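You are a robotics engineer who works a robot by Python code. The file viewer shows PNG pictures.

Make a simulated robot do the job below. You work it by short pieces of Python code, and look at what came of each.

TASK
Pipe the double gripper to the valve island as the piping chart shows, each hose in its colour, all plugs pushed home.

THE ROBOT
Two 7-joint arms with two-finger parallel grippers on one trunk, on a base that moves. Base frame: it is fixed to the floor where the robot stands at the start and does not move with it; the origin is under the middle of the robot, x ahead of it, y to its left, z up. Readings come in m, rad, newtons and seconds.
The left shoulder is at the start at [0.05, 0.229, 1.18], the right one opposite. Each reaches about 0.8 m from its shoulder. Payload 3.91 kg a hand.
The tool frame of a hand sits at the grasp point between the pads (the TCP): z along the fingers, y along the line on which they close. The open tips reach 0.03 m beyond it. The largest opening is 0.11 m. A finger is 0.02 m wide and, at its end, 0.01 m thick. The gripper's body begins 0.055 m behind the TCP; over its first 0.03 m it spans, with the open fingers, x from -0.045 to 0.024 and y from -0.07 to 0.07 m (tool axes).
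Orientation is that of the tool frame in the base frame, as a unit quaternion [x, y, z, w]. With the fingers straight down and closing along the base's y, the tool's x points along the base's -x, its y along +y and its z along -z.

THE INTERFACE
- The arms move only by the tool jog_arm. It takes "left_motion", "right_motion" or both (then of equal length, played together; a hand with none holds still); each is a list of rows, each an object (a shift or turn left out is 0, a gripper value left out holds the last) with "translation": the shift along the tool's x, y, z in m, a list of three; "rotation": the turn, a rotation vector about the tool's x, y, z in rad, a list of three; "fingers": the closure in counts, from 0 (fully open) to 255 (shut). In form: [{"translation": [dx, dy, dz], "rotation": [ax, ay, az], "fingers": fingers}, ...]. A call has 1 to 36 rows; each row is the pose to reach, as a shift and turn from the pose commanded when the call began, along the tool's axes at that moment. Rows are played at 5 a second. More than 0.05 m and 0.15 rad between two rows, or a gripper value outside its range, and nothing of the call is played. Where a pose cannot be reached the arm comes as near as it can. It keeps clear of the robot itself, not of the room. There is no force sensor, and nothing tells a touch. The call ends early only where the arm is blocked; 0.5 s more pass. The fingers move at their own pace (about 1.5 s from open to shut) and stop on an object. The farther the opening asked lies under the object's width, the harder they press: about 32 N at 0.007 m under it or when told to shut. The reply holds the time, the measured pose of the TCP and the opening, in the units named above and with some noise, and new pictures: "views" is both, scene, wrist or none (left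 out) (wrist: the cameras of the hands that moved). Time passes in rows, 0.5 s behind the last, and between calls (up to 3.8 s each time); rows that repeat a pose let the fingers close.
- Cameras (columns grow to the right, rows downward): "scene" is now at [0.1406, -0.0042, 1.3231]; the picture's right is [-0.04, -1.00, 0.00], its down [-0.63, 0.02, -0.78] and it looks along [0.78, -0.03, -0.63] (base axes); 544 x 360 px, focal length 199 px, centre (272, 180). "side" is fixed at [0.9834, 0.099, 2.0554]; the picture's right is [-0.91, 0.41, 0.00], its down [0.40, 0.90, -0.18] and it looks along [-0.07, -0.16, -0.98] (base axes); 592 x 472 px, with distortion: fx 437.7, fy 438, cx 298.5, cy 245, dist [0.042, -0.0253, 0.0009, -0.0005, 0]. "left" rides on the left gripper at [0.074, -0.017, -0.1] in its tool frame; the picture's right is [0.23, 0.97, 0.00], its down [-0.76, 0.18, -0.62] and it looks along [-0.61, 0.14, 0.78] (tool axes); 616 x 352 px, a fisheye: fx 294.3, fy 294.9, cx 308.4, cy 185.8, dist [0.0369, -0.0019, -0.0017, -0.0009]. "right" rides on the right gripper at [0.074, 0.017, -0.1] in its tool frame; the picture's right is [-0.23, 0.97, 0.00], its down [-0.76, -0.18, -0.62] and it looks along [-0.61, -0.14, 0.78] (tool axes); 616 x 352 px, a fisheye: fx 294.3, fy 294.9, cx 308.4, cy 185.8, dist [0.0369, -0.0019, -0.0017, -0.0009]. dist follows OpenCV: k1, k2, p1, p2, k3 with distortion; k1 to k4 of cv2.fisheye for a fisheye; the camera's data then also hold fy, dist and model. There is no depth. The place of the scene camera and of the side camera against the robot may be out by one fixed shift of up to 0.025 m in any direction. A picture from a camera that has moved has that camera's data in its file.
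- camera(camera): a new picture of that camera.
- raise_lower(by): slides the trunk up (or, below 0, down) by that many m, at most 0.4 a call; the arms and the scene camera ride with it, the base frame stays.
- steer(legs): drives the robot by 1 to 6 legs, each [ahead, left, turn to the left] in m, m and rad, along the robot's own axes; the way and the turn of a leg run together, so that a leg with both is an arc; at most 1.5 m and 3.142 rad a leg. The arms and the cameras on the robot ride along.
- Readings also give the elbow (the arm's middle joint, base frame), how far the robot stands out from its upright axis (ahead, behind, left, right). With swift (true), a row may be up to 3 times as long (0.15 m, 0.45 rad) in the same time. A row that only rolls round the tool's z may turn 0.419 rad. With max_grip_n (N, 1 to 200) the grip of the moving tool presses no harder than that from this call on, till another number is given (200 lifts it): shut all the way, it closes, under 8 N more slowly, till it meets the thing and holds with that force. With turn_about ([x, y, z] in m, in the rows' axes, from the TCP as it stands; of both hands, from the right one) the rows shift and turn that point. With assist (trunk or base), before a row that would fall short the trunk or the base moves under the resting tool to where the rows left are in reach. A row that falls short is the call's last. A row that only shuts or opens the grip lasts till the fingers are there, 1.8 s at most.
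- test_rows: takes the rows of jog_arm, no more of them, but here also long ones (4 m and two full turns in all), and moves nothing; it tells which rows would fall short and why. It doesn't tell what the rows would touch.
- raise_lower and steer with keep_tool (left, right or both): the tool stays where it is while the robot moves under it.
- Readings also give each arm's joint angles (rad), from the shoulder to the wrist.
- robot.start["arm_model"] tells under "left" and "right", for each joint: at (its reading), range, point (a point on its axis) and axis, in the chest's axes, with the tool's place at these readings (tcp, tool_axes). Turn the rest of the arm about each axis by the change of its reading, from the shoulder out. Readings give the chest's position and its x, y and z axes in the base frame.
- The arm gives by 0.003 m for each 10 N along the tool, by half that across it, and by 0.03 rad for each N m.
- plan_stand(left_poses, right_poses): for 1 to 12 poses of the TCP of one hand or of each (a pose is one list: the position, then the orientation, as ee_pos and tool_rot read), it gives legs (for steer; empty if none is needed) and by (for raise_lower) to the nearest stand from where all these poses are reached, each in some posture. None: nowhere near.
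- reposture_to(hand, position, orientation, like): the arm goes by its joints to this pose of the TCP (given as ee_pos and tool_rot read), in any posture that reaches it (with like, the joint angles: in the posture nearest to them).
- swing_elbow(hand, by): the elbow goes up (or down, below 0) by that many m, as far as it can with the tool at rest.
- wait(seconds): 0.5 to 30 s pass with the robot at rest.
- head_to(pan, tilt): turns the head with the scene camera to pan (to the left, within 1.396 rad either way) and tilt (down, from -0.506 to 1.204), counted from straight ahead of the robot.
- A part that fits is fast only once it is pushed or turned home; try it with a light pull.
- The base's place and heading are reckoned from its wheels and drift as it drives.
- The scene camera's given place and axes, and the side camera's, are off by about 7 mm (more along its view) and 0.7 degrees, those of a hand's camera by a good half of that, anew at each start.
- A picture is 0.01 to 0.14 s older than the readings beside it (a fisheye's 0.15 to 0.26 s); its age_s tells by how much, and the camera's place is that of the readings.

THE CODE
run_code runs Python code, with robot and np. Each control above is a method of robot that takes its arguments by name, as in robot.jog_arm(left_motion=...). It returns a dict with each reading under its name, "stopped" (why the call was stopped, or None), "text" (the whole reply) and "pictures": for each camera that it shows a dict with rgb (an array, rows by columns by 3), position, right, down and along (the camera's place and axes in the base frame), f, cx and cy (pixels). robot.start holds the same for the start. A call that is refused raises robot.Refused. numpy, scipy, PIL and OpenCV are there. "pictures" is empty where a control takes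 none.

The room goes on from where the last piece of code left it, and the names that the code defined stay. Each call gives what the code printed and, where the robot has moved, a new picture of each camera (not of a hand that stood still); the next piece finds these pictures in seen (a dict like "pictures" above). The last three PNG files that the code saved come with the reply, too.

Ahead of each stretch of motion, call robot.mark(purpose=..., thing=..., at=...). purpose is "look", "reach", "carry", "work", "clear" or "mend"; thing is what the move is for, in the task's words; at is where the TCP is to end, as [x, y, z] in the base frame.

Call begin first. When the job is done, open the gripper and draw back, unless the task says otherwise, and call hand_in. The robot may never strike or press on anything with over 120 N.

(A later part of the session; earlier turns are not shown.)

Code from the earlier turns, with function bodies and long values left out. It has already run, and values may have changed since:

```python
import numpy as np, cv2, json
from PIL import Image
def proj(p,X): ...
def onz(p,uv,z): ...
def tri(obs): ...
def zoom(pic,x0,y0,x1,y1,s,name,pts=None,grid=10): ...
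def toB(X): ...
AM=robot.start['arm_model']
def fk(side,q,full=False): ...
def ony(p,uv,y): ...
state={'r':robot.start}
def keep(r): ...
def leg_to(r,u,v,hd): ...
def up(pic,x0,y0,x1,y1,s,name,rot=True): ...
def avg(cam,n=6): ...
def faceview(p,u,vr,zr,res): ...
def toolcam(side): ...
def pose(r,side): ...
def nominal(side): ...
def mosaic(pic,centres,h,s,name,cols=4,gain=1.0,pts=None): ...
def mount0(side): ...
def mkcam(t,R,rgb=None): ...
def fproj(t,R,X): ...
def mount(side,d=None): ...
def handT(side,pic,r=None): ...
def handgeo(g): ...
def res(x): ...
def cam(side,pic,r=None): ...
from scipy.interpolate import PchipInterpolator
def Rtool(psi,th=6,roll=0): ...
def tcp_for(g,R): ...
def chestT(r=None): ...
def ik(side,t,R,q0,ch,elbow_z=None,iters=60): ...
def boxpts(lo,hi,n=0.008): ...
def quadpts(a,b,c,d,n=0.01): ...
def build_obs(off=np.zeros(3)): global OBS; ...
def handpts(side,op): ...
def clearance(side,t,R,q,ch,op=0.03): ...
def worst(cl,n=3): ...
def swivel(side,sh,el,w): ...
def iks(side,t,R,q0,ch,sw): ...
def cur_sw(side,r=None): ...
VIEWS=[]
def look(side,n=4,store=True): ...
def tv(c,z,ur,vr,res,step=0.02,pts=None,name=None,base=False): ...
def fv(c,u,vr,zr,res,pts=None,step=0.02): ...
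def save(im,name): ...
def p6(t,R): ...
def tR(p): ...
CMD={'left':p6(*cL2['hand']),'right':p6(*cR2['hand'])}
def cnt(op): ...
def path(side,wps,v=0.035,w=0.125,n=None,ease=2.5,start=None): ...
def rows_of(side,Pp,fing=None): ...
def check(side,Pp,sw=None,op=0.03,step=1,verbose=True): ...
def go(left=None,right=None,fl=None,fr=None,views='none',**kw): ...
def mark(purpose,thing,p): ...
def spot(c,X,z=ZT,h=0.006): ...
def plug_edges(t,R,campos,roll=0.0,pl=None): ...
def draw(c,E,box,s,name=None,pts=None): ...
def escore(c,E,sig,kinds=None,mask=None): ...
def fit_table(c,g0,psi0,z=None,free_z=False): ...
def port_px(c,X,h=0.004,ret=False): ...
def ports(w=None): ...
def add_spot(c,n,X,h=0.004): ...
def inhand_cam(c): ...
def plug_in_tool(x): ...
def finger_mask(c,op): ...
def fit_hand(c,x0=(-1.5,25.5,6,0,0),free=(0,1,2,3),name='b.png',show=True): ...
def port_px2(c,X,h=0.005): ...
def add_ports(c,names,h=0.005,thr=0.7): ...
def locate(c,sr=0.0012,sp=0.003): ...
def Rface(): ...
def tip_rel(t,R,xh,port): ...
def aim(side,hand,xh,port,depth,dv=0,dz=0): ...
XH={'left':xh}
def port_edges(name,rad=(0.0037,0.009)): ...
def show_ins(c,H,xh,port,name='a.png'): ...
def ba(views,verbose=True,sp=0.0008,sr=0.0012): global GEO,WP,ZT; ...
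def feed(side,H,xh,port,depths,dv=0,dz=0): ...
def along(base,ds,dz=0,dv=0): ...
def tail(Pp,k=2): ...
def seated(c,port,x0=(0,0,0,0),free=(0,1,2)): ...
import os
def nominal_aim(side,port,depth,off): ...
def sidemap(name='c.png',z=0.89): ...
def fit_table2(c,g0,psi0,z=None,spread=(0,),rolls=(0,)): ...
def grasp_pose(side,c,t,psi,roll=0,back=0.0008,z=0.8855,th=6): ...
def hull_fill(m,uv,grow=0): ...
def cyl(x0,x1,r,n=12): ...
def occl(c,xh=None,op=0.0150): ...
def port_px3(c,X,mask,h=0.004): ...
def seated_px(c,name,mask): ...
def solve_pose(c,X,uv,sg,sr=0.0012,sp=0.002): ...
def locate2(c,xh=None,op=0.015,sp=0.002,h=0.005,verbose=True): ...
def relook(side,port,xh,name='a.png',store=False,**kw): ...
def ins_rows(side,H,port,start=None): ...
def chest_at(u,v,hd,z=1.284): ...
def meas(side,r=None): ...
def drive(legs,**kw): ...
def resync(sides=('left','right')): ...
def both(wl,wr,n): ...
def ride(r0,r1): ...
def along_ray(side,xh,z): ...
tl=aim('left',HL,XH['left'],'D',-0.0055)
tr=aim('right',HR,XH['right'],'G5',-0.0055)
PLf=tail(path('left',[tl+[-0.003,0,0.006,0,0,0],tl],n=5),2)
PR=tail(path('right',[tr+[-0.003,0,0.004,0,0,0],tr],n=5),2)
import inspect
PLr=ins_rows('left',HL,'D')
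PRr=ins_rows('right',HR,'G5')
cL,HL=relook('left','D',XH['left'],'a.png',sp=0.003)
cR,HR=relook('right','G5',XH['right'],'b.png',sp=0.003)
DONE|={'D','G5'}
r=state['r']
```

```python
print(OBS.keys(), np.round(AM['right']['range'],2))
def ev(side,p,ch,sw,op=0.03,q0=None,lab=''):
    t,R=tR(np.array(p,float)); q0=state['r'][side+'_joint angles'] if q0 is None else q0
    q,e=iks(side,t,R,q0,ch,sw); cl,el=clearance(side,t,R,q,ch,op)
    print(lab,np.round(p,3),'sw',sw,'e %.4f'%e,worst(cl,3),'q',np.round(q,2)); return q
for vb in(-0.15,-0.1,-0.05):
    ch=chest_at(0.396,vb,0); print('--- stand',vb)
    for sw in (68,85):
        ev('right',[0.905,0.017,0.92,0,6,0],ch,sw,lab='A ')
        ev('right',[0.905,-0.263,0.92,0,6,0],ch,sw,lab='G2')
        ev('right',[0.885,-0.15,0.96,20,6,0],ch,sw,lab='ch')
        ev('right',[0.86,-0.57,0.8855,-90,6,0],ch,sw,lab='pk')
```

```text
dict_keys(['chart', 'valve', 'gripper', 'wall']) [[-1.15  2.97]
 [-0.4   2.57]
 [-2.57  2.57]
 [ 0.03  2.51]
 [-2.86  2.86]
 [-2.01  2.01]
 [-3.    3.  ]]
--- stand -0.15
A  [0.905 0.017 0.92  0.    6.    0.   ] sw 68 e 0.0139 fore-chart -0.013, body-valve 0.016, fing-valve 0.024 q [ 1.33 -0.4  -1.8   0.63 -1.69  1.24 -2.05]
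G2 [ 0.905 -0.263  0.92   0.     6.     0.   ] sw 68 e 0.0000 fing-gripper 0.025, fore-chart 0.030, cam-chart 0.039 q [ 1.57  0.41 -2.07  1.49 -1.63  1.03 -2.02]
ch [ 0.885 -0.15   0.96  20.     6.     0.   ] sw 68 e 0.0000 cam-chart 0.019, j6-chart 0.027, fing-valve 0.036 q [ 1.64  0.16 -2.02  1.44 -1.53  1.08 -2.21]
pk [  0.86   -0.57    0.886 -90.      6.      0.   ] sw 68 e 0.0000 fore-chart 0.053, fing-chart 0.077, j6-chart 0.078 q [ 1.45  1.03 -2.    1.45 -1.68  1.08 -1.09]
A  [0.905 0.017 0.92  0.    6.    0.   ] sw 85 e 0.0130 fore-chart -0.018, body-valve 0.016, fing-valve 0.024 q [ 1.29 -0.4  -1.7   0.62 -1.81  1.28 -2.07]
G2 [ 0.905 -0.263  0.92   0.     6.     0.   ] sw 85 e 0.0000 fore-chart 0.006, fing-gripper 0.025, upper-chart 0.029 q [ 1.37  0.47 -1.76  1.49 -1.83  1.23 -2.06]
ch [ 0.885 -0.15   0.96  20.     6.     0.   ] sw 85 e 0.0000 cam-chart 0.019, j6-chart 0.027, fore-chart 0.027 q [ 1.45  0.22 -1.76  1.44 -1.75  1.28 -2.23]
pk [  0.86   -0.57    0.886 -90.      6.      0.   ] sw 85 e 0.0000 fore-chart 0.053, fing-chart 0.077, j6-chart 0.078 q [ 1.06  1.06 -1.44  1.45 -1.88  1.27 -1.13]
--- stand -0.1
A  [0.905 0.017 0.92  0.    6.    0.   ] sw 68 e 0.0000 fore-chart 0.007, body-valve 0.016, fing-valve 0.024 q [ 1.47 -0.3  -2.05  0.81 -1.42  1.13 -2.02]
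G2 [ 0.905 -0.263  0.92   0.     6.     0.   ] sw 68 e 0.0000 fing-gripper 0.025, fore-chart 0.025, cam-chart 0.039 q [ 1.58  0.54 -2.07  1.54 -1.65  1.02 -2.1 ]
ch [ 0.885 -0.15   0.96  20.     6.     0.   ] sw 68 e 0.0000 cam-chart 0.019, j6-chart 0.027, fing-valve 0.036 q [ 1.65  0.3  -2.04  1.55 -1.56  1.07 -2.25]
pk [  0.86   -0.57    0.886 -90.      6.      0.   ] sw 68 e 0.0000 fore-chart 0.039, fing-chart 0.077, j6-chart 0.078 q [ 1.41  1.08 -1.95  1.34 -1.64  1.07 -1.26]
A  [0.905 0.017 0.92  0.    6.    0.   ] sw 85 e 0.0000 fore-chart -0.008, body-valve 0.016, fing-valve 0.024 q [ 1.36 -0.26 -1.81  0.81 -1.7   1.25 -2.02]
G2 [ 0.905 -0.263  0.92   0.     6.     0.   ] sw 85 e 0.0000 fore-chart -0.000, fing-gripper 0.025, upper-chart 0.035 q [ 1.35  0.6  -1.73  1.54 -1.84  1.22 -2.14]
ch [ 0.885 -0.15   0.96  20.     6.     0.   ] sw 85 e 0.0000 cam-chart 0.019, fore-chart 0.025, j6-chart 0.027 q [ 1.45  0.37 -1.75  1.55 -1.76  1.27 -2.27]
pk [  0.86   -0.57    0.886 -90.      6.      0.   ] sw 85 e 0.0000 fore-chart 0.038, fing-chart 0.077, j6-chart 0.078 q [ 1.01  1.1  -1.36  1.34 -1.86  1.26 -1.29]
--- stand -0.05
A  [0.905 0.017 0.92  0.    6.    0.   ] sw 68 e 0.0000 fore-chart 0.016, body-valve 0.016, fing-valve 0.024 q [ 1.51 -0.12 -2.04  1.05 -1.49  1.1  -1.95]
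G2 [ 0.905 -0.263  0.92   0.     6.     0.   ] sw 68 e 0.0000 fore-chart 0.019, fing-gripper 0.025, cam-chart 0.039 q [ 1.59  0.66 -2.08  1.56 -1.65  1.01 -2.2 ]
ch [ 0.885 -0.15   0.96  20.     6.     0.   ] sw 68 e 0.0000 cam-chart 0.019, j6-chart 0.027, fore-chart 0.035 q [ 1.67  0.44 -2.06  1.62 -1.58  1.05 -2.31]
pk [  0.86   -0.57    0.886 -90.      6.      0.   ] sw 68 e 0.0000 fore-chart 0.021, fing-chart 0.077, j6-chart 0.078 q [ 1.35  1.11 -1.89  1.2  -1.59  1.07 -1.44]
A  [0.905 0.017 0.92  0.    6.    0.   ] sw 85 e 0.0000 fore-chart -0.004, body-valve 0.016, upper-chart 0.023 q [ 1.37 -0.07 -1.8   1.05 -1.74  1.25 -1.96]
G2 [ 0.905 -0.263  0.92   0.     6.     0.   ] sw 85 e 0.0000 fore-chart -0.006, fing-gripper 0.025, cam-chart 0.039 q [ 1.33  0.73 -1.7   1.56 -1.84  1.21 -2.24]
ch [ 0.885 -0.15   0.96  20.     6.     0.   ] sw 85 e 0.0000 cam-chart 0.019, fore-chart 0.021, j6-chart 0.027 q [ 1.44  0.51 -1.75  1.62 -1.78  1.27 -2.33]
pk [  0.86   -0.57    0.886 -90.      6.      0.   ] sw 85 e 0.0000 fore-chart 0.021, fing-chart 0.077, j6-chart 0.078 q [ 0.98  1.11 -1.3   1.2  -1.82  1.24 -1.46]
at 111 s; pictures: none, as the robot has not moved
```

```python
_,_,pts,_=fk('right',state['r']['right_joint angles'],True); print('shoulder in chest',np.round(pts[1],3))
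def rel_path(side,wps,**kw):
    b=CMD[side].copy(); b[0]+=0.0025
    up=b.copy(); up[2]+=0.035; up2=b.copy(); up2[2]+=0.06; up2[0]-=0.012
    P=path(side,[up,up2]+wps,start=b,**kw); return np.vstack([[b]*3,P])
PL1=rel_path('left',[[0.885,-0.02,1.01,20,6,0],[0.82,0.12,1.03,50,6,0],[0.71,0.21,1.04,75,6,0]],v=0.04,w=0.14)
PR1=rel_path('right',[[0.895,-0.47,1.01,-22,6,0],[0.89,-0.62,1.03,-65,6,3],[0.89,-0.75,1.03,-105,6,6]],v=0.04,w=0.14)
check('left',PL1); check('right',PR1); check('right',PR1,sw=85)
def rob(p,ch):  # T pose -> robot frame
    c,Rc=ch; q=np.array(p,float).copy(); q[:3]=Rc.T@(q[:3]-c); q[3]-=np.degrees(np.arctan2(Rc[1,0],Rc[0,0])); return q
def unrob(q,ch):
    c,Rc=ch; p=np.array(q,float).copy(); p[:3]=Rc@p[:3]+c; p[3]+=np.degrees(np.arctan2(Rc[1,0],Rc[0,0])); return p
c0=chestT()
for f in(0,.33,.66,1):
    ch=chest_at(0.396+(0.378-0.396)*f,-0.289+(-0.45+0.289)*f,30*f,1.2857)
    ev('left',unrob(rob(PL1[-1],c0),ch),ch,80,lab='L'); qr=ev('right',unrob(rob(PR1[-1],c0),ch),ch,80,lab='R')
for zc in(1.285,1.235,1.185):
  for hd,ub,vb in((30,0.378,-0.45),(30,0.37,-0.45),(35,0.365,-0.46),(25,0.38,-0.44)):
    ev('right',[1.137,-0.635,0.887,-92,5,8],chest_at(ub,vb,hd,zc),80,q0=qr,lab='z%.3f hd%d u%.3f'%(zc,hd,ub))
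p=sidemap()
```

```text
shoulder in chest [ 0.05  -0.229  0.   ]
left rows 18 sw 75 ikerr 0.0004 fing-valve 0.006, body-valve 0.011, cam-chart 0.013, wrist-valve 0.027 q [ 0.68  1.79 -0.91  2.02  1.52 -1.3   1.61]
right rows 21 sw 67 ikerr 0.0000 fing-gripper 0.005, body-gripper 0.026, j6-gripper 0.030, wrist-gripper 0.032 q [ 2.02  1.1  -2.34  1.5  -1.49  1.2  -0.96]
right rows 21 sw 85 ikerr 0.0000 fing-gripper 0.005, body-gripper 0.026, j6-gripper 0.030, wrist-gripper 0.032 q [ 1.55  1.19 -1.67  1.5  -1.72  1.42 -0.96]
L [ 0.712  0.208  1.04  74.598  6.     0.   ] sw 80 e 0.0000 cam-chart 0.224, body-valve 0.258, fing-valve 0.264 q [ 1.02  1.75 -1.2   2.02  1.48 -1.38  1.6 ]
R [   0.885   -0.754    1.03  -105.402    6.       6.   ] sw 80 e 0.0000 cam-chart 0.227, j6-chart 0.230, body-chart 0.231 q [ 1.7   1.18 -1.88  1.5  -1.66  1.36 -0.96]
L [ 0.616  0.201  1.04  84.498  6.     0.   ] sw 80 e 0.0000 cam-chart 0.248, body-chart 0.297, wrist-chart 0.304 q [ 1.02  1.75 -1.2   2.02  1.48 -1.38  1.6 ]
R [  0.952  -0.716   1.03  -95.502   6.      6.   ] sw 80 e 0.0000 body-wall 0.184, cam-gripper 0.187, j6-wall 0.198 q [ 1.7   1.18 -1.88  1.5  -1.66  1.36 -0.96]
L [ 0.513  0.179  1.04  94.398  6.     0.   ] sw 80 e 0.0000 cam-chart 0.281, body-chart 0.319, fing-chart 0.325 q [ 1.02  1.75 -1.2   2.02  1.48 -1.38  1.6 ]
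R [  1.002  -0.667   1.03  -85.602   6.      6.   ] sw 80 e 0.0000 body-wall 0.136, cam-gripper 0.138, j6-wall 0.152 q [ 1.7   1.18 -1.88  1.5  -1.66  1.36 -0.96]
L [  0.403   0.138   1.04  104.598   6.      0.   ] sw 80 e 0.0000 cam-chart 0.326, fing-chart 0.351, body-chart 0.353 q [ 1.02  1.75 -1.2   2.02  1.48 -1.38  1.6 ]
R [  1.034  -0.608   1.03  -75.402   6.      6.   ] sw 80 e 0.0000 cam-gripper 0.088, body-wall 0.103, j6-wall 0.123 q [ 1.7   1.18 -1.88  1.5  -1.66  1.36 -0.96]
z1.285 hd30 u0.378 [  1.137  -0.635   0.887 -92.      5.      8.   ] sw 80 e 0.0000 body-wall 0.006, j6-wall 0.021, fing-wall 0.023 q [ 1.22  0.73 -1.58  0.49 -1.62  1.12 -1.2 ]
z1.285 hd30 u0.370 [  1.137  -0.635   0.887 -92.      5.      8.   ] sw 80 e 0.0000 body-wall 0.006, j6-wall 0.021, fing-wall 0.023 q [ 1.22  0.64 -1.58  0.31 -1.58  1.12 -1.3 ]
z1.285 hd35 u0.365 [  1.137  -0.635   0.887 -92.      5.      8.   ] sw 80 e 0.0000 body-wall 0.006, j6-wall 0.021, fing-wall 0.023 q [ 1.18  0.83 -1.53  0.52 -1.63  1.12 -1.19]
z1.285 hd25 u0.380 [  1.137  -0.635   0.887 -92.      5.      8.   ] sw 80 e 0.0026 body-wall 0.006, j6-wall 0.021, fing-wall 0.023 q [ 1.3   0.43 -2.57  0.13 -0.59  1.07 -1.43]
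z1.235 hd30 u0.378 [  1.137  -0.635   0.887 -92.      5.      8.   ] sw 80 e 0.0000 body-wall 0.006, j6-wall 0.021, fing-wall 0.023 q [ 1.33  0.83 -1.63  0.69 -1.63  1.2  -1.11]
z1.235 hd30 u0.370 [  1.137  -0.635   0.887 -92.      5.      8.   ] sw 80 e 0.0000 body-wall 0.006, j6-wall 0.021, fing-wall 0.023 q [ 1.33  0.78 -1.63  0.59 -1.61  1.2  -1.17]
z1.235 hd35 u0.365 [  1.137  -0.635   0.887 -92.      5.      8.   ] sw 80 e 0.0000 body-wall 0.006, j6-wall 0.021, fing-wall 0.023 q [ 1.3   0.93 -1.59  0.71 -1.64  1.2  -1.11]
z1.235 hd25 u0.380 [  1.137  -0.635   0.887 -92.      5.      8.   ] sw 80 e 0.0000 body-wall 0.006, j6-wall 0.021, fing-wall 0.023 q [ 1.35  0.65 -1.66  0.5  -1.59  1.2  -1.21]
z1.185 hd30 u0.378 [  1.137  -0.635   0.887 -92.      5.      8.   ] sw 80 e 0.0000 body-wall 0.006, j6-wall 0.021, fing-wall 0.023 q [ 1.46  0.89 -1.7   0.79 -1.61  1.28 -1.08]
z1.185 hd30 u0.370 [  1.137  -0.635   0.887 -92.      5.      8.   ] sw 80 e 0.0000 body-wall 0.006, j6-wall 0.021, fing-wall 0.023 q [ 1.45  0.85 -1.69  0.71 -1.6   1.28 -1.12]
z1.185 hd35 u0.365 [  1.137  -0.635   0.887 -92.      5.      8.   ] sw 80 e 0.0000 body-wall 0.006, j6-wall 0.021, fing-wall 0.023 q [ 1.44  0.99 -1.68  0.81 -1.62  1.28 -1.07]
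z1.185 hd25 u0.380 [  1.137  -0.635   0.887 -92.      5.      8.   ] sw 80 e 0.0000 body-wall 0.006, j6-wall 0.021, fing-wall 0.023 q [ 1.46  0.72 -1.71  0.64 -1.59  1.28 -1.15]
at 111 s; pictures: c.png
```

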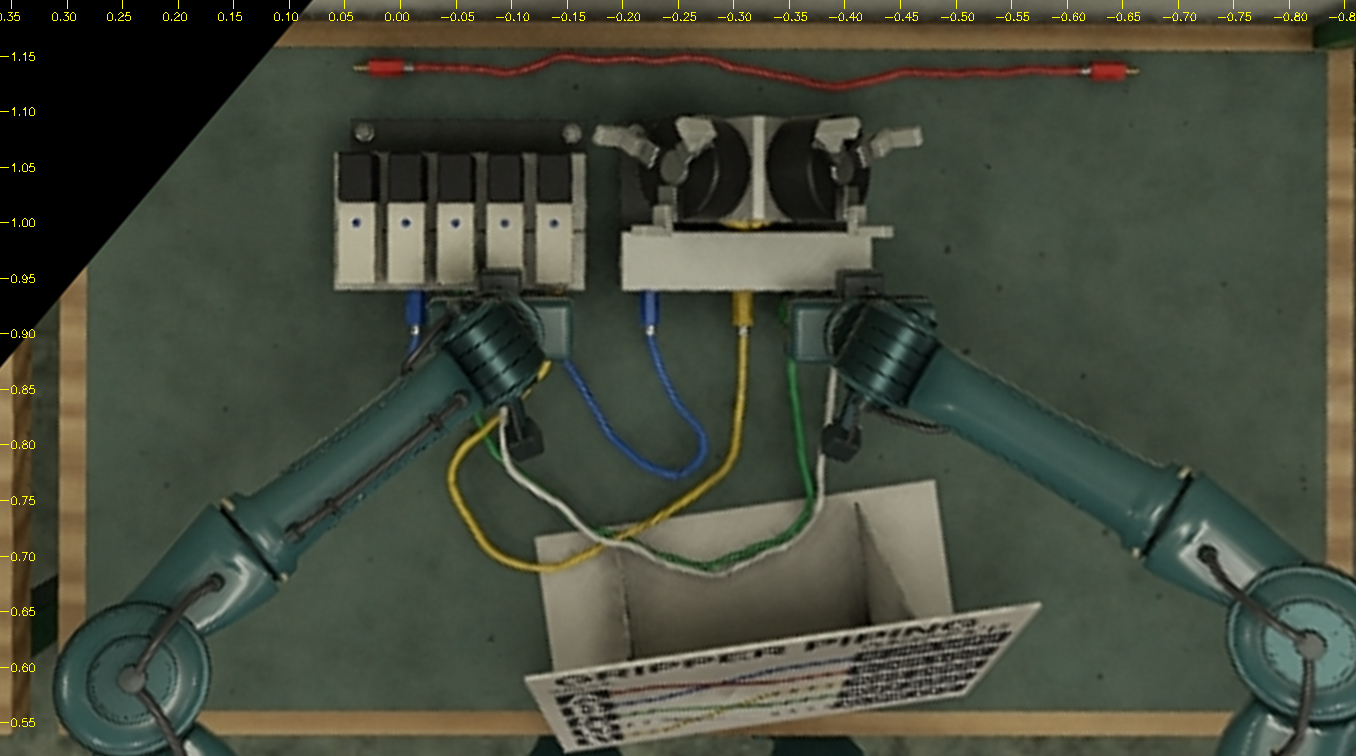

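```python
p0=robot.start['pictures']['side']
save(tv(p0,0.88,(0.5,1.0),(-0.65,0.1),0.0006,0.05,base=True),'a.png')
p1=robot.camera(camera='side')['pictures']['side']
save(tv(p1,0.88,(0.5,1.0),(-0.65,0.1),0.0006,0.05,base=True),'b.png')
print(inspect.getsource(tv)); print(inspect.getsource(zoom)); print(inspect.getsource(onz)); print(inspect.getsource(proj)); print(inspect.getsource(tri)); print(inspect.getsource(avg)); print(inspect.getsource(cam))
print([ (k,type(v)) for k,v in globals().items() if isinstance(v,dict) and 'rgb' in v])
```

```text
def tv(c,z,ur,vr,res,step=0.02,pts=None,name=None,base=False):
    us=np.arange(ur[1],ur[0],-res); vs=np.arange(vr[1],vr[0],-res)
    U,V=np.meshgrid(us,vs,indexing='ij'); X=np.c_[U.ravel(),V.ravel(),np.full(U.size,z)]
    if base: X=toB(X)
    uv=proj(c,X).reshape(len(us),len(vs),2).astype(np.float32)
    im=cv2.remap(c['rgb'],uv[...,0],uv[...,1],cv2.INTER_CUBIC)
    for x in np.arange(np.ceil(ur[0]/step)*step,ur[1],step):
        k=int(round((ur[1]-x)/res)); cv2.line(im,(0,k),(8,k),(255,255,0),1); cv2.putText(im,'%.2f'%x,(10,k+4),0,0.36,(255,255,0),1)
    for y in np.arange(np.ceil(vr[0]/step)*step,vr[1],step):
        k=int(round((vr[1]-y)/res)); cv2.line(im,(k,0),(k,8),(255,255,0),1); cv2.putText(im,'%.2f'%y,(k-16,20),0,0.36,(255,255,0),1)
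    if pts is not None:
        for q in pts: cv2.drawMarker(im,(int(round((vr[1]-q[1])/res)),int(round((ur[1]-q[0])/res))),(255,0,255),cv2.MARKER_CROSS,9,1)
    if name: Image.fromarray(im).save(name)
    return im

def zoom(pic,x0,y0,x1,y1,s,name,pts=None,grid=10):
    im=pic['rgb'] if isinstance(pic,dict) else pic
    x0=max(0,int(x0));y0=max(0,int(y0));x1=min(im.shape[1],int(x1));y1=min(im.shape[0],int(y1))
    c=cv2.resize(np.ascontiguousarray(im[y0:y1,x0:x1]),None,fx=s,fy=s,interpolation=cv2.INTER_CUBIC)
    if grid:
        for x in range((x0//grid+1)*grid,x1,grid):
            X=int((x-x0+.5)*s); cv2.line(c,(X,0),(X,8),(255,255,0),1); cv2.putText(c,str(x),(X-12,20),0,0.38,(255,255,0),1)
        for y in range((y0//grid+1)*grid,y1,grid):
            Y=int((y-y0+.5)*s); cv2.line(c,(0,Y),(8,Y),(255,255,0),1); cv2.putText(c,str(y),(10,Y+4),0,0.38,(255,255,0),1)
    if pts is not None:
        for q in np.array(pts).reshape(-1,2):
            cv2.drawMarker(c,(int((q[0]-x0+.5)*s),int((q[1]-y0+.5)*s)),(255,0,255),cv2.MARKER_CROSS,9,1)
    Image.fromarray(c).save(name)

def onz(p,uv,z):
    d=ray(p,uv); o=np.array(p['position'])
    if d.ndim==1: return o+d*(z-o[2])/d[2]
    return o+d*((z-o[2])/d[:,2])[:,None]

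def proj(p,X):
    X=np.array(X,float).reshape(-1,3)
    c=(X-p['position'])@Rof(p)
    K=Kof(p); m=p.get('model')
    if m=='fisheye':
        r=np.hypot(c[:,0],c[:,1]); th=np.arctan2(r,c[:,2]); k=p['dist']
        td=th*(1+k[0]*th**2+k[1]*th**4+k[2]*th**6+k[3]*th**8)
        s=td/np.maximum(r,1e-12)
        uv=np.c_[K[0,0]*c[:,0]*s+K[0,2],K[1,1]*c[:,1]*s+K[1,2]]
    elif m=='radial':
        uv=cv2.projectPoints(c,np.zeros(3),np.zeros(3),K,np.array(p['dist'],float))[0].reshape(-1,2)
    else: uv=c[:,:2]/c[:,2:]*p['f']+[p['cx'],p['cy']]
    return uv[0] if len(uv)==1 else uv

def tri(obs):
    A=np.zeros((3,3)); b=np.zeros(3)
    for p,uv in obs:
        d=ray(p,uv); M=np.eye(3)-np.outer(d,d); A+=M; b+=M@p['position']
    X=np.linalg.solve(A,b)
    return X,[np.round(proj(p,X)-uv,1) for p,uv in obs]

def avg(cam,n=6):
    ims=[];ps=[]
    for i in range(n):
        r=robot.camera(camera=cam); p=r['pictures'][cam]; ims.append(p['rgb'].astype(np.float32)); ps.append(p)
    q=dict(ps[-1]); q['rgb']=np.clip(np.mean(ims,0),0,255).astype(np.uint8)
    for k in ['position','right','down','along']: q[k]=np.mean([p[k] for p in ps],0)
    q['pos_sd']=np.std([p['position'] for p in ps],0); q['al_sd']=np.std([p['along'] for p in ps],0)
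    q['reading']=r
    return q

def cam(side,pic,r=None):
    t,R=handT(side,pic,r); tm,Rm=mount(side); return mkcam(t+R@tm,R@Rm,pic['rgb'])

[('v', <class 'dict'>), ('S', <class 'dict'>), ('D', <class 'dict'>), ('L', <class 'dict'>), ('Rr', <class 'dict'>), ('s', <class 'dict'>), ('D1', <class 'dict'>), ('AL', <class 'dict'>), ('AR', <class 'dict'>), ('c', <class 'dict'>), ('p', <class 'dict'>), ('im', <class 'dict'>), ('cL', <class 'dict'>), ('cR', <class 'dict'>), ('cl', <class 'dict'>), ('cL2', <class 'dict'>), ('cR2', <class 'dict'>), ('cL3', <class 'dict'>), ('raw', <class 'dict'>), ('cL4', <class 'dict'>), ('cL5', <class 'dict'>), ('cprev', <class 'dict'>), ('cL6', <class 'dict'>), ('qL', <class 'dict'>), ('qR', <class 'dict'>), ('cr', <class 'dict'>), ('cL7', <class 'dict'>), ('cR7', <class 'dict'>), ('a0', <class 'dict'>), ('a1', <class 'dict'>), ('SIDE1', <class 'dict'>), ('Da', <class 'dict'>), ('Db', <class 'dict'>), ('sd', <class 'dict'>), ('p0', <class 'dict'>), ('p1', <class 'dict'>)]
at 111 s; pictures: a.png, b.png
```

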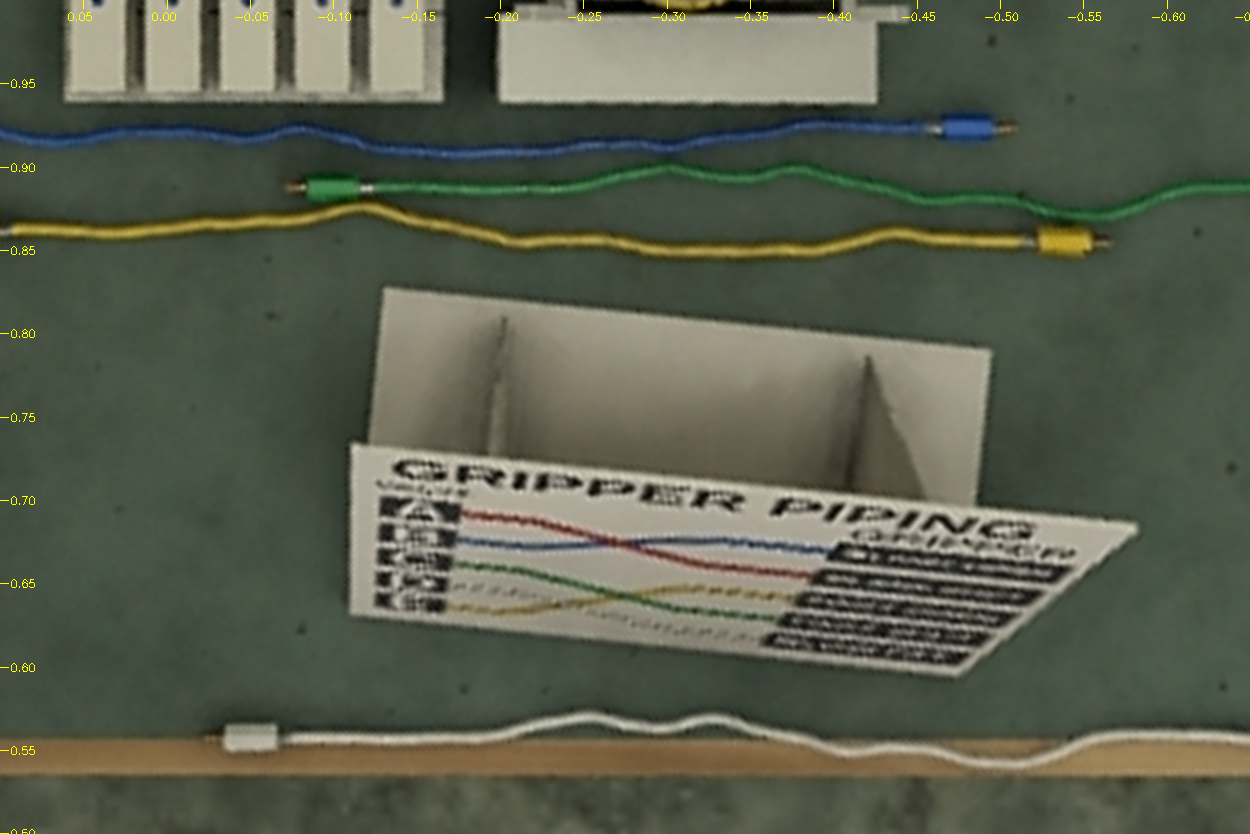

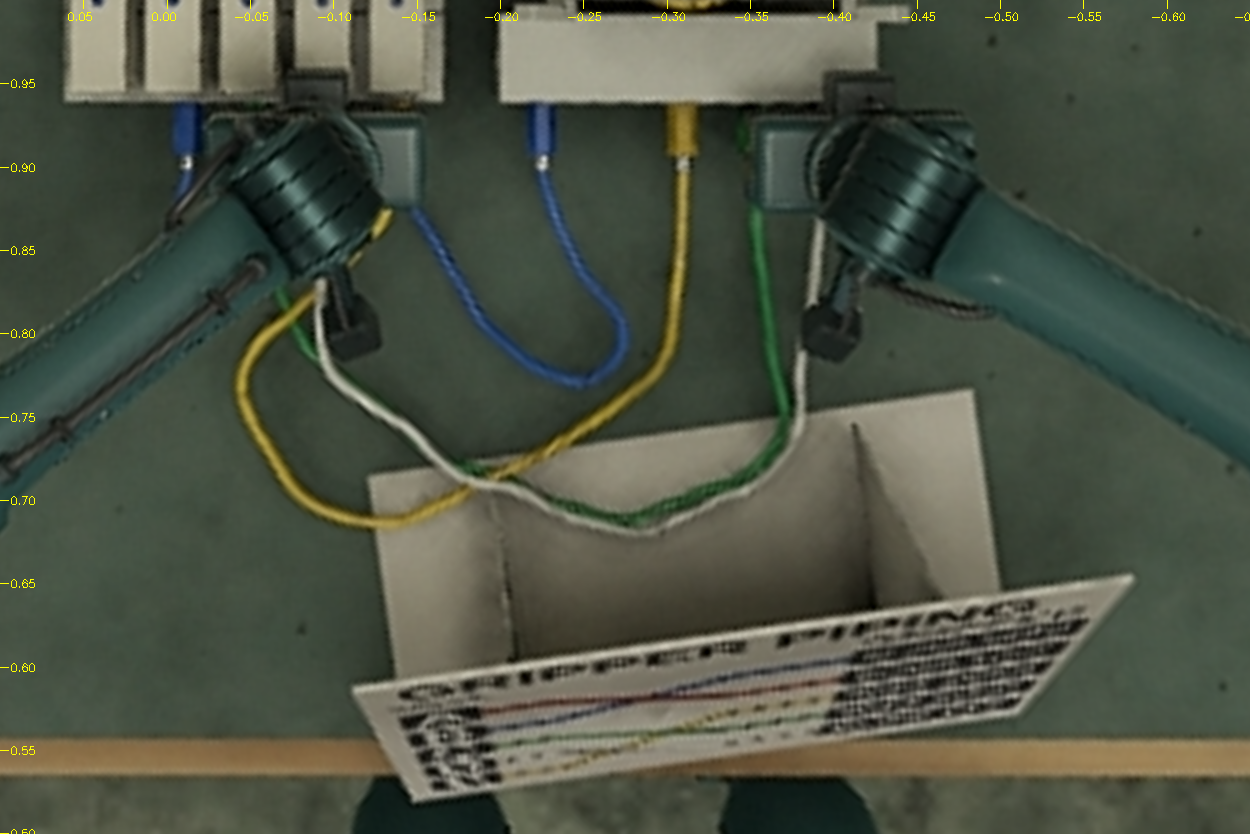

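```python
for k in ['S','D','s','D1','p','im','a0','a1','SIDE1','Da','Db','sd','c','raw']:
    v_=globals()[k]; print(k,v_['rgb'].shape,v_.get('t'),(v_.get('reading') or {}).get('t'),[kk for kk in v_ if kk not in('rgb',)][:14])
print([(c_['side'],c_['t']) for c_ in VIEWS])
import os,glob; print([(f,os.path.getmtime(f)) for f in glob.glob('*.png')])
```

```text
S (360, 544, 3) None None ['position', 'right', 'down', 'along', 'f', 'cx', 'cy', 'age_s']
D (472, 592, 3) None None ['position', 'right', 'down', 'along', 'f', 'cx', 'cy', 'fy', 'dist', 'model', 'age_s']
s (360, 544, 3) None None ['position', 'right', 'down', 'along', 'f', 'cx', 'cy', 'age_s']
D1 (472, 592, 3) None None ['position', 'right', 'down', 'along', 'f', 'cx', 'cy', 'fy', 'dist', 'model', 'age_s']
p (472, 592, 3) None None ['position', 'right', 'down', 'along', 'f', 'cx', 'cy', 'fy', 'dist', 'model', 'age_s']
im (352, 616, 3) None None ['position', 'right', 'down', 'along', 'f', 'cx', 'cy', 'fy', 'dist', 'model', 'age_s', 'pos_sd', 'al_sd', 'reading']
a0 (352, 616, 3) None None ['position', 'right', 'down', 'along', 'f', 'cx', 'cy', 'fy', 'dist', 'model', 'age_s']
a1 (352, 616, 3) None None ['position', 'right', 'down', 'along', 'f', 'cx', 'cy', 'fy', 'dist', 'model', 'age_s']
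SIDE1 (472, 592, 3) None None ['position', 'right', 'down', 'along', 'f', 'cx', 'cy', 'fy', 'dist', 'model', 'age_s']
Da (472, 592, 3) None None ['position', 'right', 'down', 'along', 'f', 'cx', 'cy', 'fy', 'dist', 'model', 'age_s']
Db (472, 592, 3) None None ['position', 'right', 'down', 'along', 'f', 'cx', 'cy', 'fy', 'dist', 'model', 'age_s']
sd (472, 592, 3) None None ['position', 'right', 'down', 'along', 'f', 'cx', 'cy', 'fy', 'dist', 'model', 'age_s']
c (352, 616, 3) 89.8 None ['f', 'fy', 'cx', 'cy', 'dist', 'model', 'position', 'right', 'down', 'along', 'side', 'hand', 't', 'raw']
raw (352, 616, 3) None None ['position', 'right', 'down', 'along', 'f', 'cx', 'cy', 'fy', 'dist', 'model', 'age_s', 'pos_sd', 'al_sd', 'reading']
Traceback (most recent call last):
  File "code74", line 3, in <module>
    print([(c_['side'],c_['t']) for c_ in VIEWS])
                       ~~^^^^^
KeyError: 't'
at 111 s; pictures: none, as the robot has not moved
```

```python
tiles=[]
for k in ['D','D1','SIDE1','Da','Db','sd','p1']:
    t_=tv(globals()[k],0.88,(0.5,1.0),(-0.65,0.1),0.0016,0.1,base=True); cv2.putText(t_,k,(380,300),0,0.7,(255,0,255),2); tiles.append(t_)
tiles+= [np.zeros_like(tiles[0])]*2
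Image.fromarray(np.vstack([np.hstack(tiles[i:i+3]) for i in(0,3,6)])).save('a.png')
sdA=avg('side',8); zoom(sdA,250,120,470,360,5,'b.png')
scA=avg('scene',6); zoom(scA,110,140,430,360,4,'c.png')
```

```text
at 111 s; pictures: a.png, b.png, c.png
```

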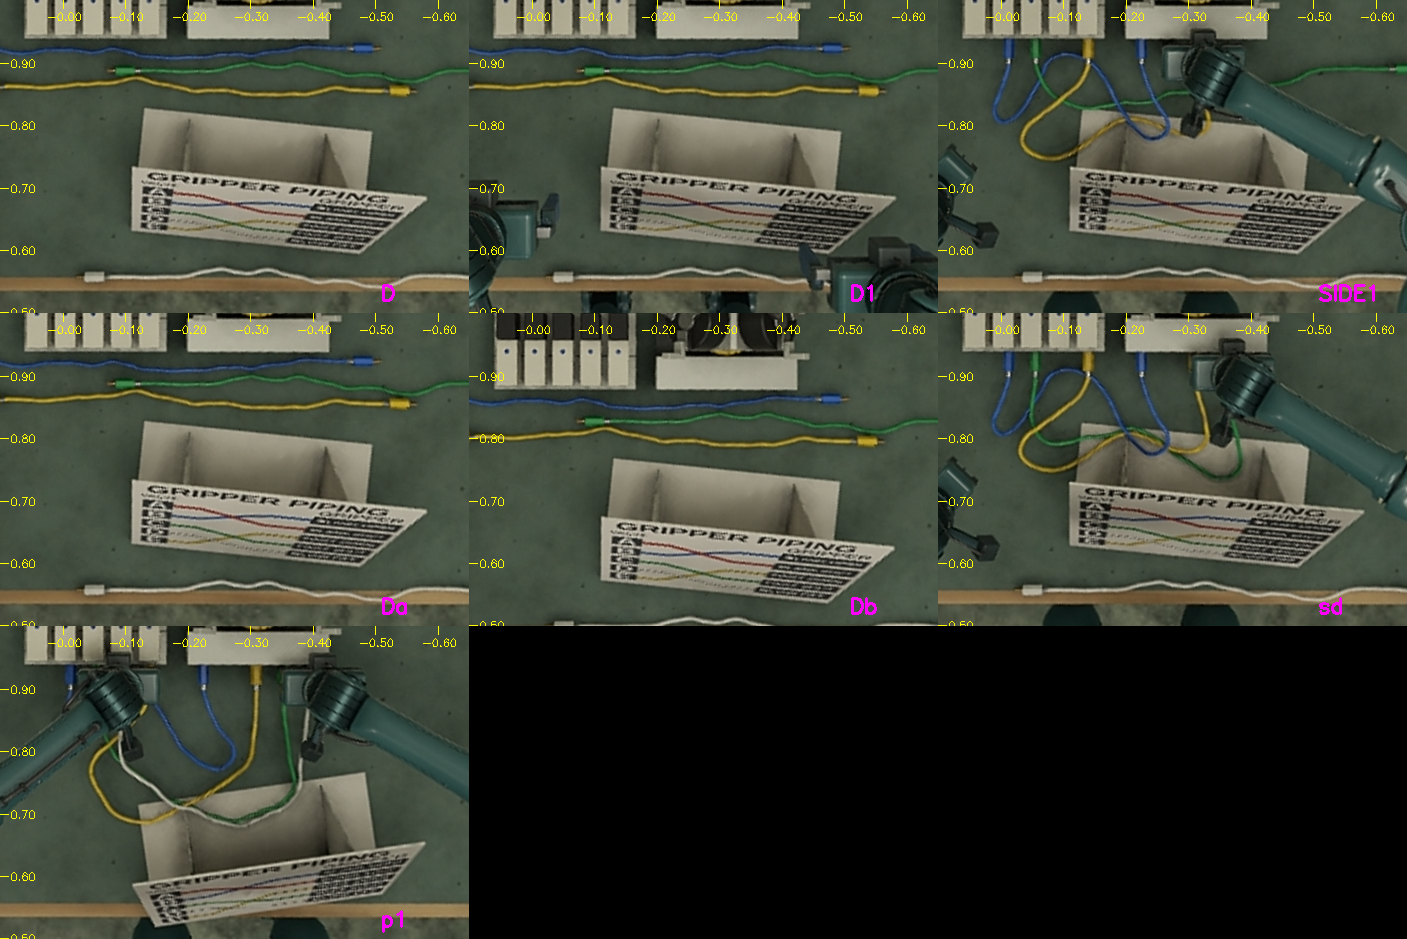

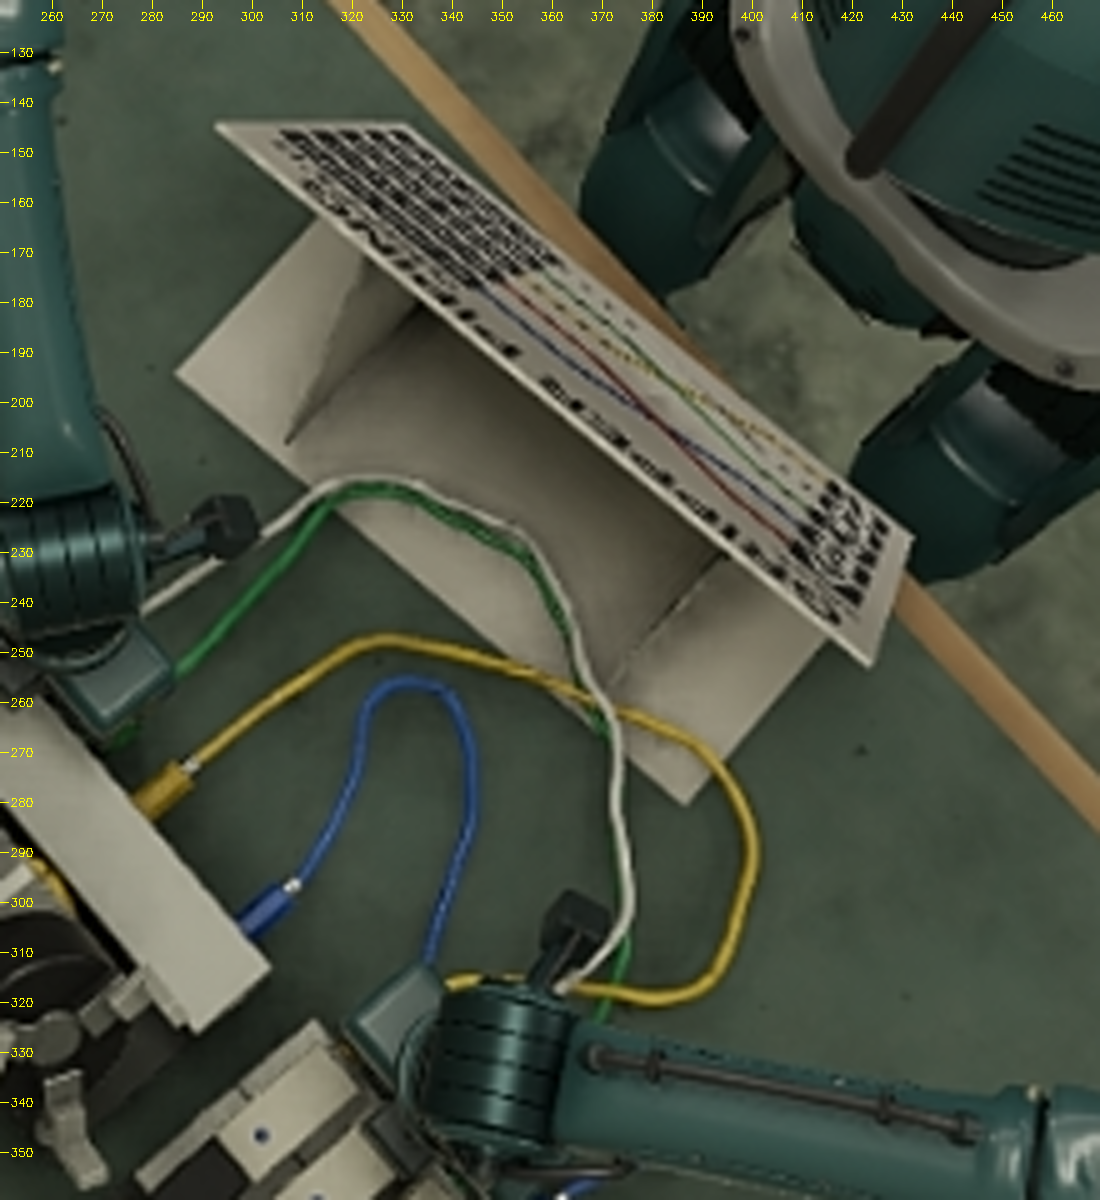

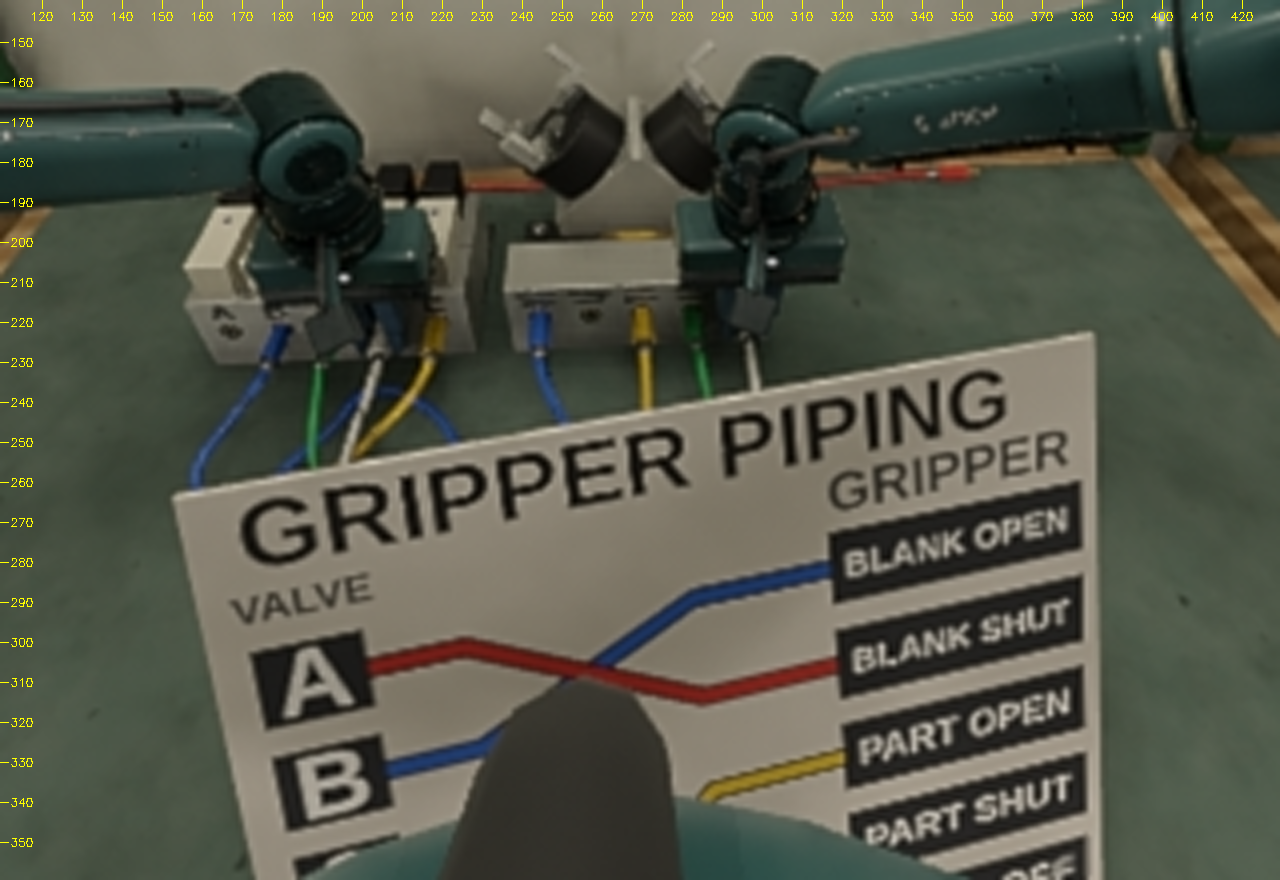

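```python
from scipy.optimize import minimize
NS=60; LH=0.60; DS=LH/NS; UC=0.895
def hose_xy(th,vl): return np.c_[UC+DS*np.r_[0,np.cumsum(np.cos(th))],vl+DS*np.r_[0,np.cumsum(np.sin(th))]]
def init_th(pts):
    pts=np.array(pts,float); s=np.r_[0,np.cumsum(np.linalg.norm(np.diff(pts,axis=0),axis=1))]
    Q=PchipInterpolator(s,pts)(np.linspace(0,s[-1],NS+1)); d=np.diff(Q,axis=0); th=np.unwrap(np.arctan2(d[:,1],d[:,0]))
    return th+2*np.pi*np.round((np.pi-th[0])/(2*np.pi)), s[-1]
def relax(th,vl,vr,segs,rad=0.008,k=2e6):
    "EI=1; returns shape and the force/moment on the segments"
    out={}
    def E(th):
        X=hose_xy(th,vl); a=np.r_[np.pi,th,2*np.pi]; d=np.diff(a); w=np.ones(len(d)); w[0]=w[-1]=2
        e=0.5*np.sum(w*d*d)/DS; g=(w*d)[:-1]/DS-(w*d)[1:]/DS
        G=np.zeros_like(X); r_=X[-1]-[UC,vr]; e+=0.5*k*r_@r_; G[-1]+=k*r_; Fs=[]
        for A_,B_ in segs:
            for fr in(0,0.5):
                Y=X[:-1]*(1-fr)+X[1:]*fr; t=np.clip((Y-A_)@(B_-A_)/((B_-A_)@(B_-A_)),0,1); D_=Y-(A_+t[:,None]*(B_-A_)); n=np.linalg.norm(D_,axis=1); pen=np.maximum(rad-n,0)
                e+=0.25*k*np.sum(pen**2); gg=-0.5*k*(pen/np.maximum(n,1e-9))[:,None]*D_; G[:-1]+=gg*(1-fr); G[1:]+=gg*fr; Fs.append((Y,gg))
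        pen=np.maximum(X[:,0]-0.934,0); e+=0.5*k*np.sum(pen**2); G[:,0]+=k*pen
        C=np.cumsum(G[::-1],0)[::-1][1:]; g=g+DS*(-np.sin(th)*C[:,0]+np.cos(th)*C[:,1]); out['F']=Fs
        return e,g
    for it in range(12):
        so=minimize(E,th,jac=True,method='L-BFGS-B',bounds=[(x-0.06,x+0.06) for x in th],options=dict(maxiter=400,maxcor=30)); dd=np.abs(so.x-th).max(); th=so.x
        if dd<0.003: break
    E(th); return th,out['F']
C0=np.array([0.711,-0.3025])
def rot2(a): a=np.radians(a); return np.array([[np.cos(a),-np.sin(a)],[np.sin(a),np.cos(a)]])
RIB=[(np.array([0.808,-0.203]),np.array([0.64,-0.186])),(np.array([0.785,-0.42]),np.array([0.617,-0.403])),(np.array([0.645,-0.111]),np.array([0.608,-0.476]))]
def ribs(x): return [tuple(C0+x[:2]+rot2(x[2])@(P_-C0) for P_ in s_) for s_ in RIB]
def wrench(Fs,x):
    F=np.zeros(3)
    for Y,gg in Fs:
        r_=Y-(C0+x[:2]); F+=np.r_[gg.sum(0),np.sum(r_[:,0]*gg[:,1]-r_[:,1]*gg[:,0])]
    return F
def load(F,rho=0.16): return np.sqrt(F[0]**2+F[1]**2+(F[2]/rho)**2)
ENDS={'y':(-0.143,-0.303),'g':(-0.063,-0.343),'w':(-0.103,-0.383),'r':(0.017,-0.263),'b':(-0.023,-0.223)}
now={'y':[(UC,-.143),(.87,-.135),(.82,-.08),(.77,-.045),(.71,-.08),(.69,-.13),(.725,-.2),(.785,-.295),(UC,-.303)],
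 'g':[(UC,-.063),(.82,-.065),(.765,-.11),(.725,-.19),(.695,-.27),(.745,-.36),(.82,-.352),(UC,-.343)],
 'w':[(UC,-.103),(.80,-.095),(.745,-.14),(.72,-.2),(.685,-.28),(.73,-.365),(.80,-.38),(UC,-.383)],
 'b':[(UC,-.023),(.85,-.005),(.81,0.0),(.83,-.04),(.90,-.09),(.905,-.125),(.84,-.17),(.78,-.22),(.775,-.25),(.81,-.265),(.86,-.232),(UC,-.223)]}
xnow=np.array([-0.068,-0.0125,14.]); TH0={}; tot=0
imm=tv(p1,0.89,(0.5,1.0),(-0.65,0.1),0.0006,0.05,base=True)
def dr(imm,X,col): cv2.polylines(imm,[np.int32(np.c_[(0.1-X[:,1])/0.0006,(1.0-X[:,0])/0.0006])],False,col,1,cv2.LINE_AA)
for k_ in 'ygwb':
    th,L_=init_th(now[k_]); th,Fs=relax(th,*ENDS[k_],ribs(xnow)); TH0[k_]=th; F=wrench(Fs,xnow); tot=tot+F; print(k_,'len %.3f'%L_,np.round(F,1)); dr(imm,hose_xy(th,ENDS[k_][0]),(255,0,255))
print('total',np.round(tot,1),load(tot))
for s_ in ribs(xnow): dr(imm,np.array(s_),(0,255,255))
Image.fromarray(imm).save('a.png')
```

```text
y len 0.586 [-207.  -106.5   17.4]
g len 0.575 [-132.   122.4   24.4]
w len 0.582 [-69.   98.3  15.2]
b len 0.577 [0. 0. 0.]
total [-408.   114.3   57. ] 553.4272365141961
at 111 s; pictures: a.png
```

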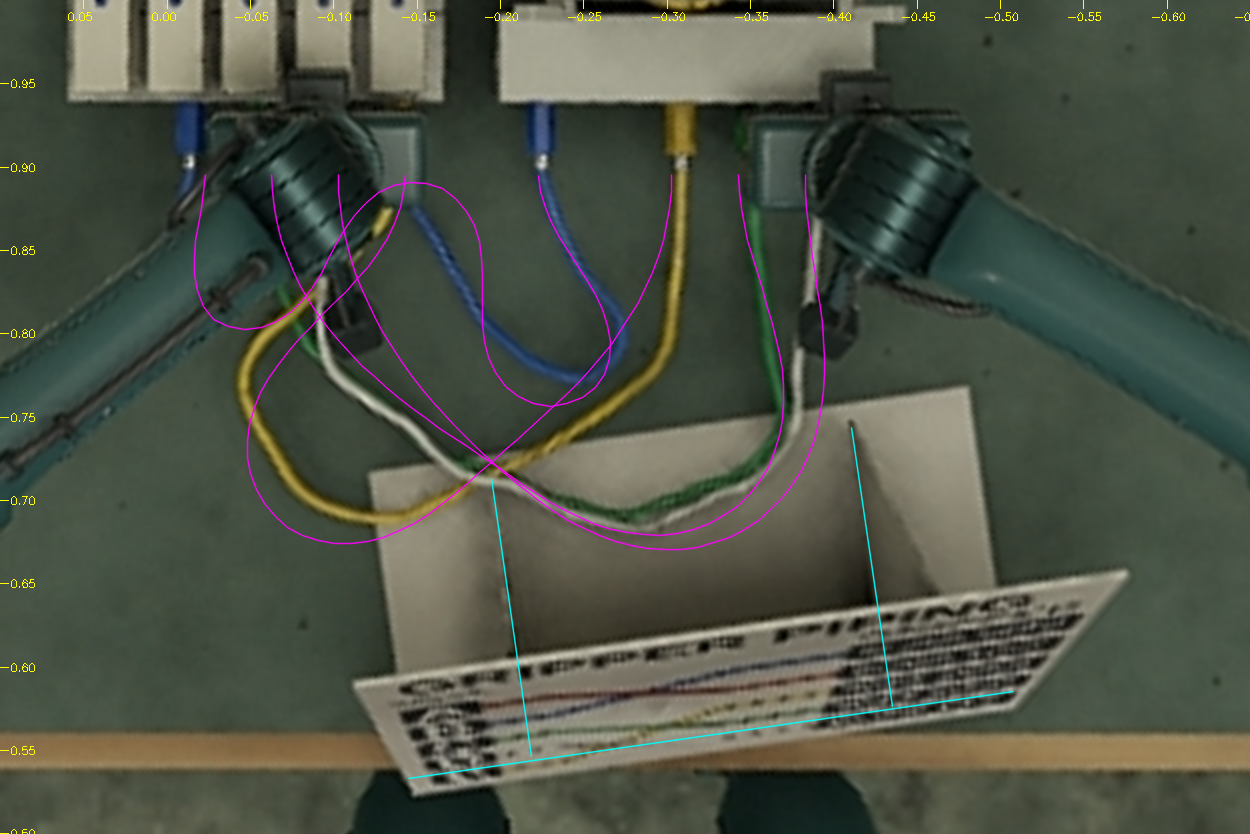

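```python
LH=0.582; DS=LH/NS
import time as _t
def track(k_,th,x0,x1,n=None):
    n=n or int(np.ceil(max(np.linalg.norm((x1-x0)[:2])+abs(x1[2]-x0[2])*0.0026,0.003)/0.004))
    for f in np.linspace(0,1,n+1)[1:]:
        x=x0+(x1-x0)*f; th,Fs=relax(th,*ENDS[k_],ribs(x))
    return th,wrench(Fs,x1)
t0=_t.time(); tot=0
for k_ in 'ygwb':
    TH0[k_],F=track(k_,TH0[k_],xnow,xnow,3); tot=tot+F; print(k_,np.round(F))
print('now',np.round(tot),round(load(tot)),_t.time()-t0)
xs=np.array([-0.005,0,1.]); st={k_:TH0[k_] for k_ in 'ygw'}; xp=xnow
for f in np.linspace(0,1,7)[1:]:
    x=xnow+(xs-xnow)*f; Fs_={}
    for k_ in 'ygw': st[k_],Fs_[k_]=track(k_,st[k_],xp,x)
    xp=x; print(np.round(x,3),{k_:np.round(F) for k_,F in Fs_.items()},'y+g',round(load(Fs_['y']+Fs_['g'])),'all',round(load(sum(Fs_.values()))))
print(_t.time()-t0)
```

```text
y [-132. -166.    4.]
g [-181.   81.   27.]
w [-90.  78.  16.]
b [-421.   10.   51.]
now [-825.    3.   99.] 1032 1.1373558044433594
[-0.058 -0.01  11.833] {'y': array([-162., -179.,    6.]), 'g': array([-143.,  152.,   28.]), 'w': array([-137.,   87.,   23.])} y+g 371 all 567
[-0.047 -0.008  9.667] {'y': array([-246., -147.,   16.]), 'g': array([-195.,  139.,   33.]), 'w': array([-97., 155.,  23.])} y+g 540 all 720
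[-0.037 -0.006  7.5  ] {'y': array([-181., -249.,   -1.]), 'g': array([-215.,  158.,   37.]), 'w': array([-201.,  117.,   32.])} y+g 466 all 736
[-0.026 -0.004  5.333] {'y': array([-254., -233.,    7.]), 'g': array([-203.,  224.,   42.]), 'w': array([-211.,  159.,   37.])} y+g 549 all 867
[-0.016 -0.002  3.167] {'y': array([-318., -226.,   13.]), 'g': array([-287.,  151.,   44.]), 'w': array([-262.,  165.,   43.])} y+g 704 all 1068
[-0.005  0.     1.   ] {'y': array([-339., -284.,    7.]), 'g': array([-317.,  152.,   47.]), 'w': array([-327.,  147.,   48.])} y+g 749 all 1171
4.7686076164245605
at 111 s; pictures: none, as the robot has not moved
```

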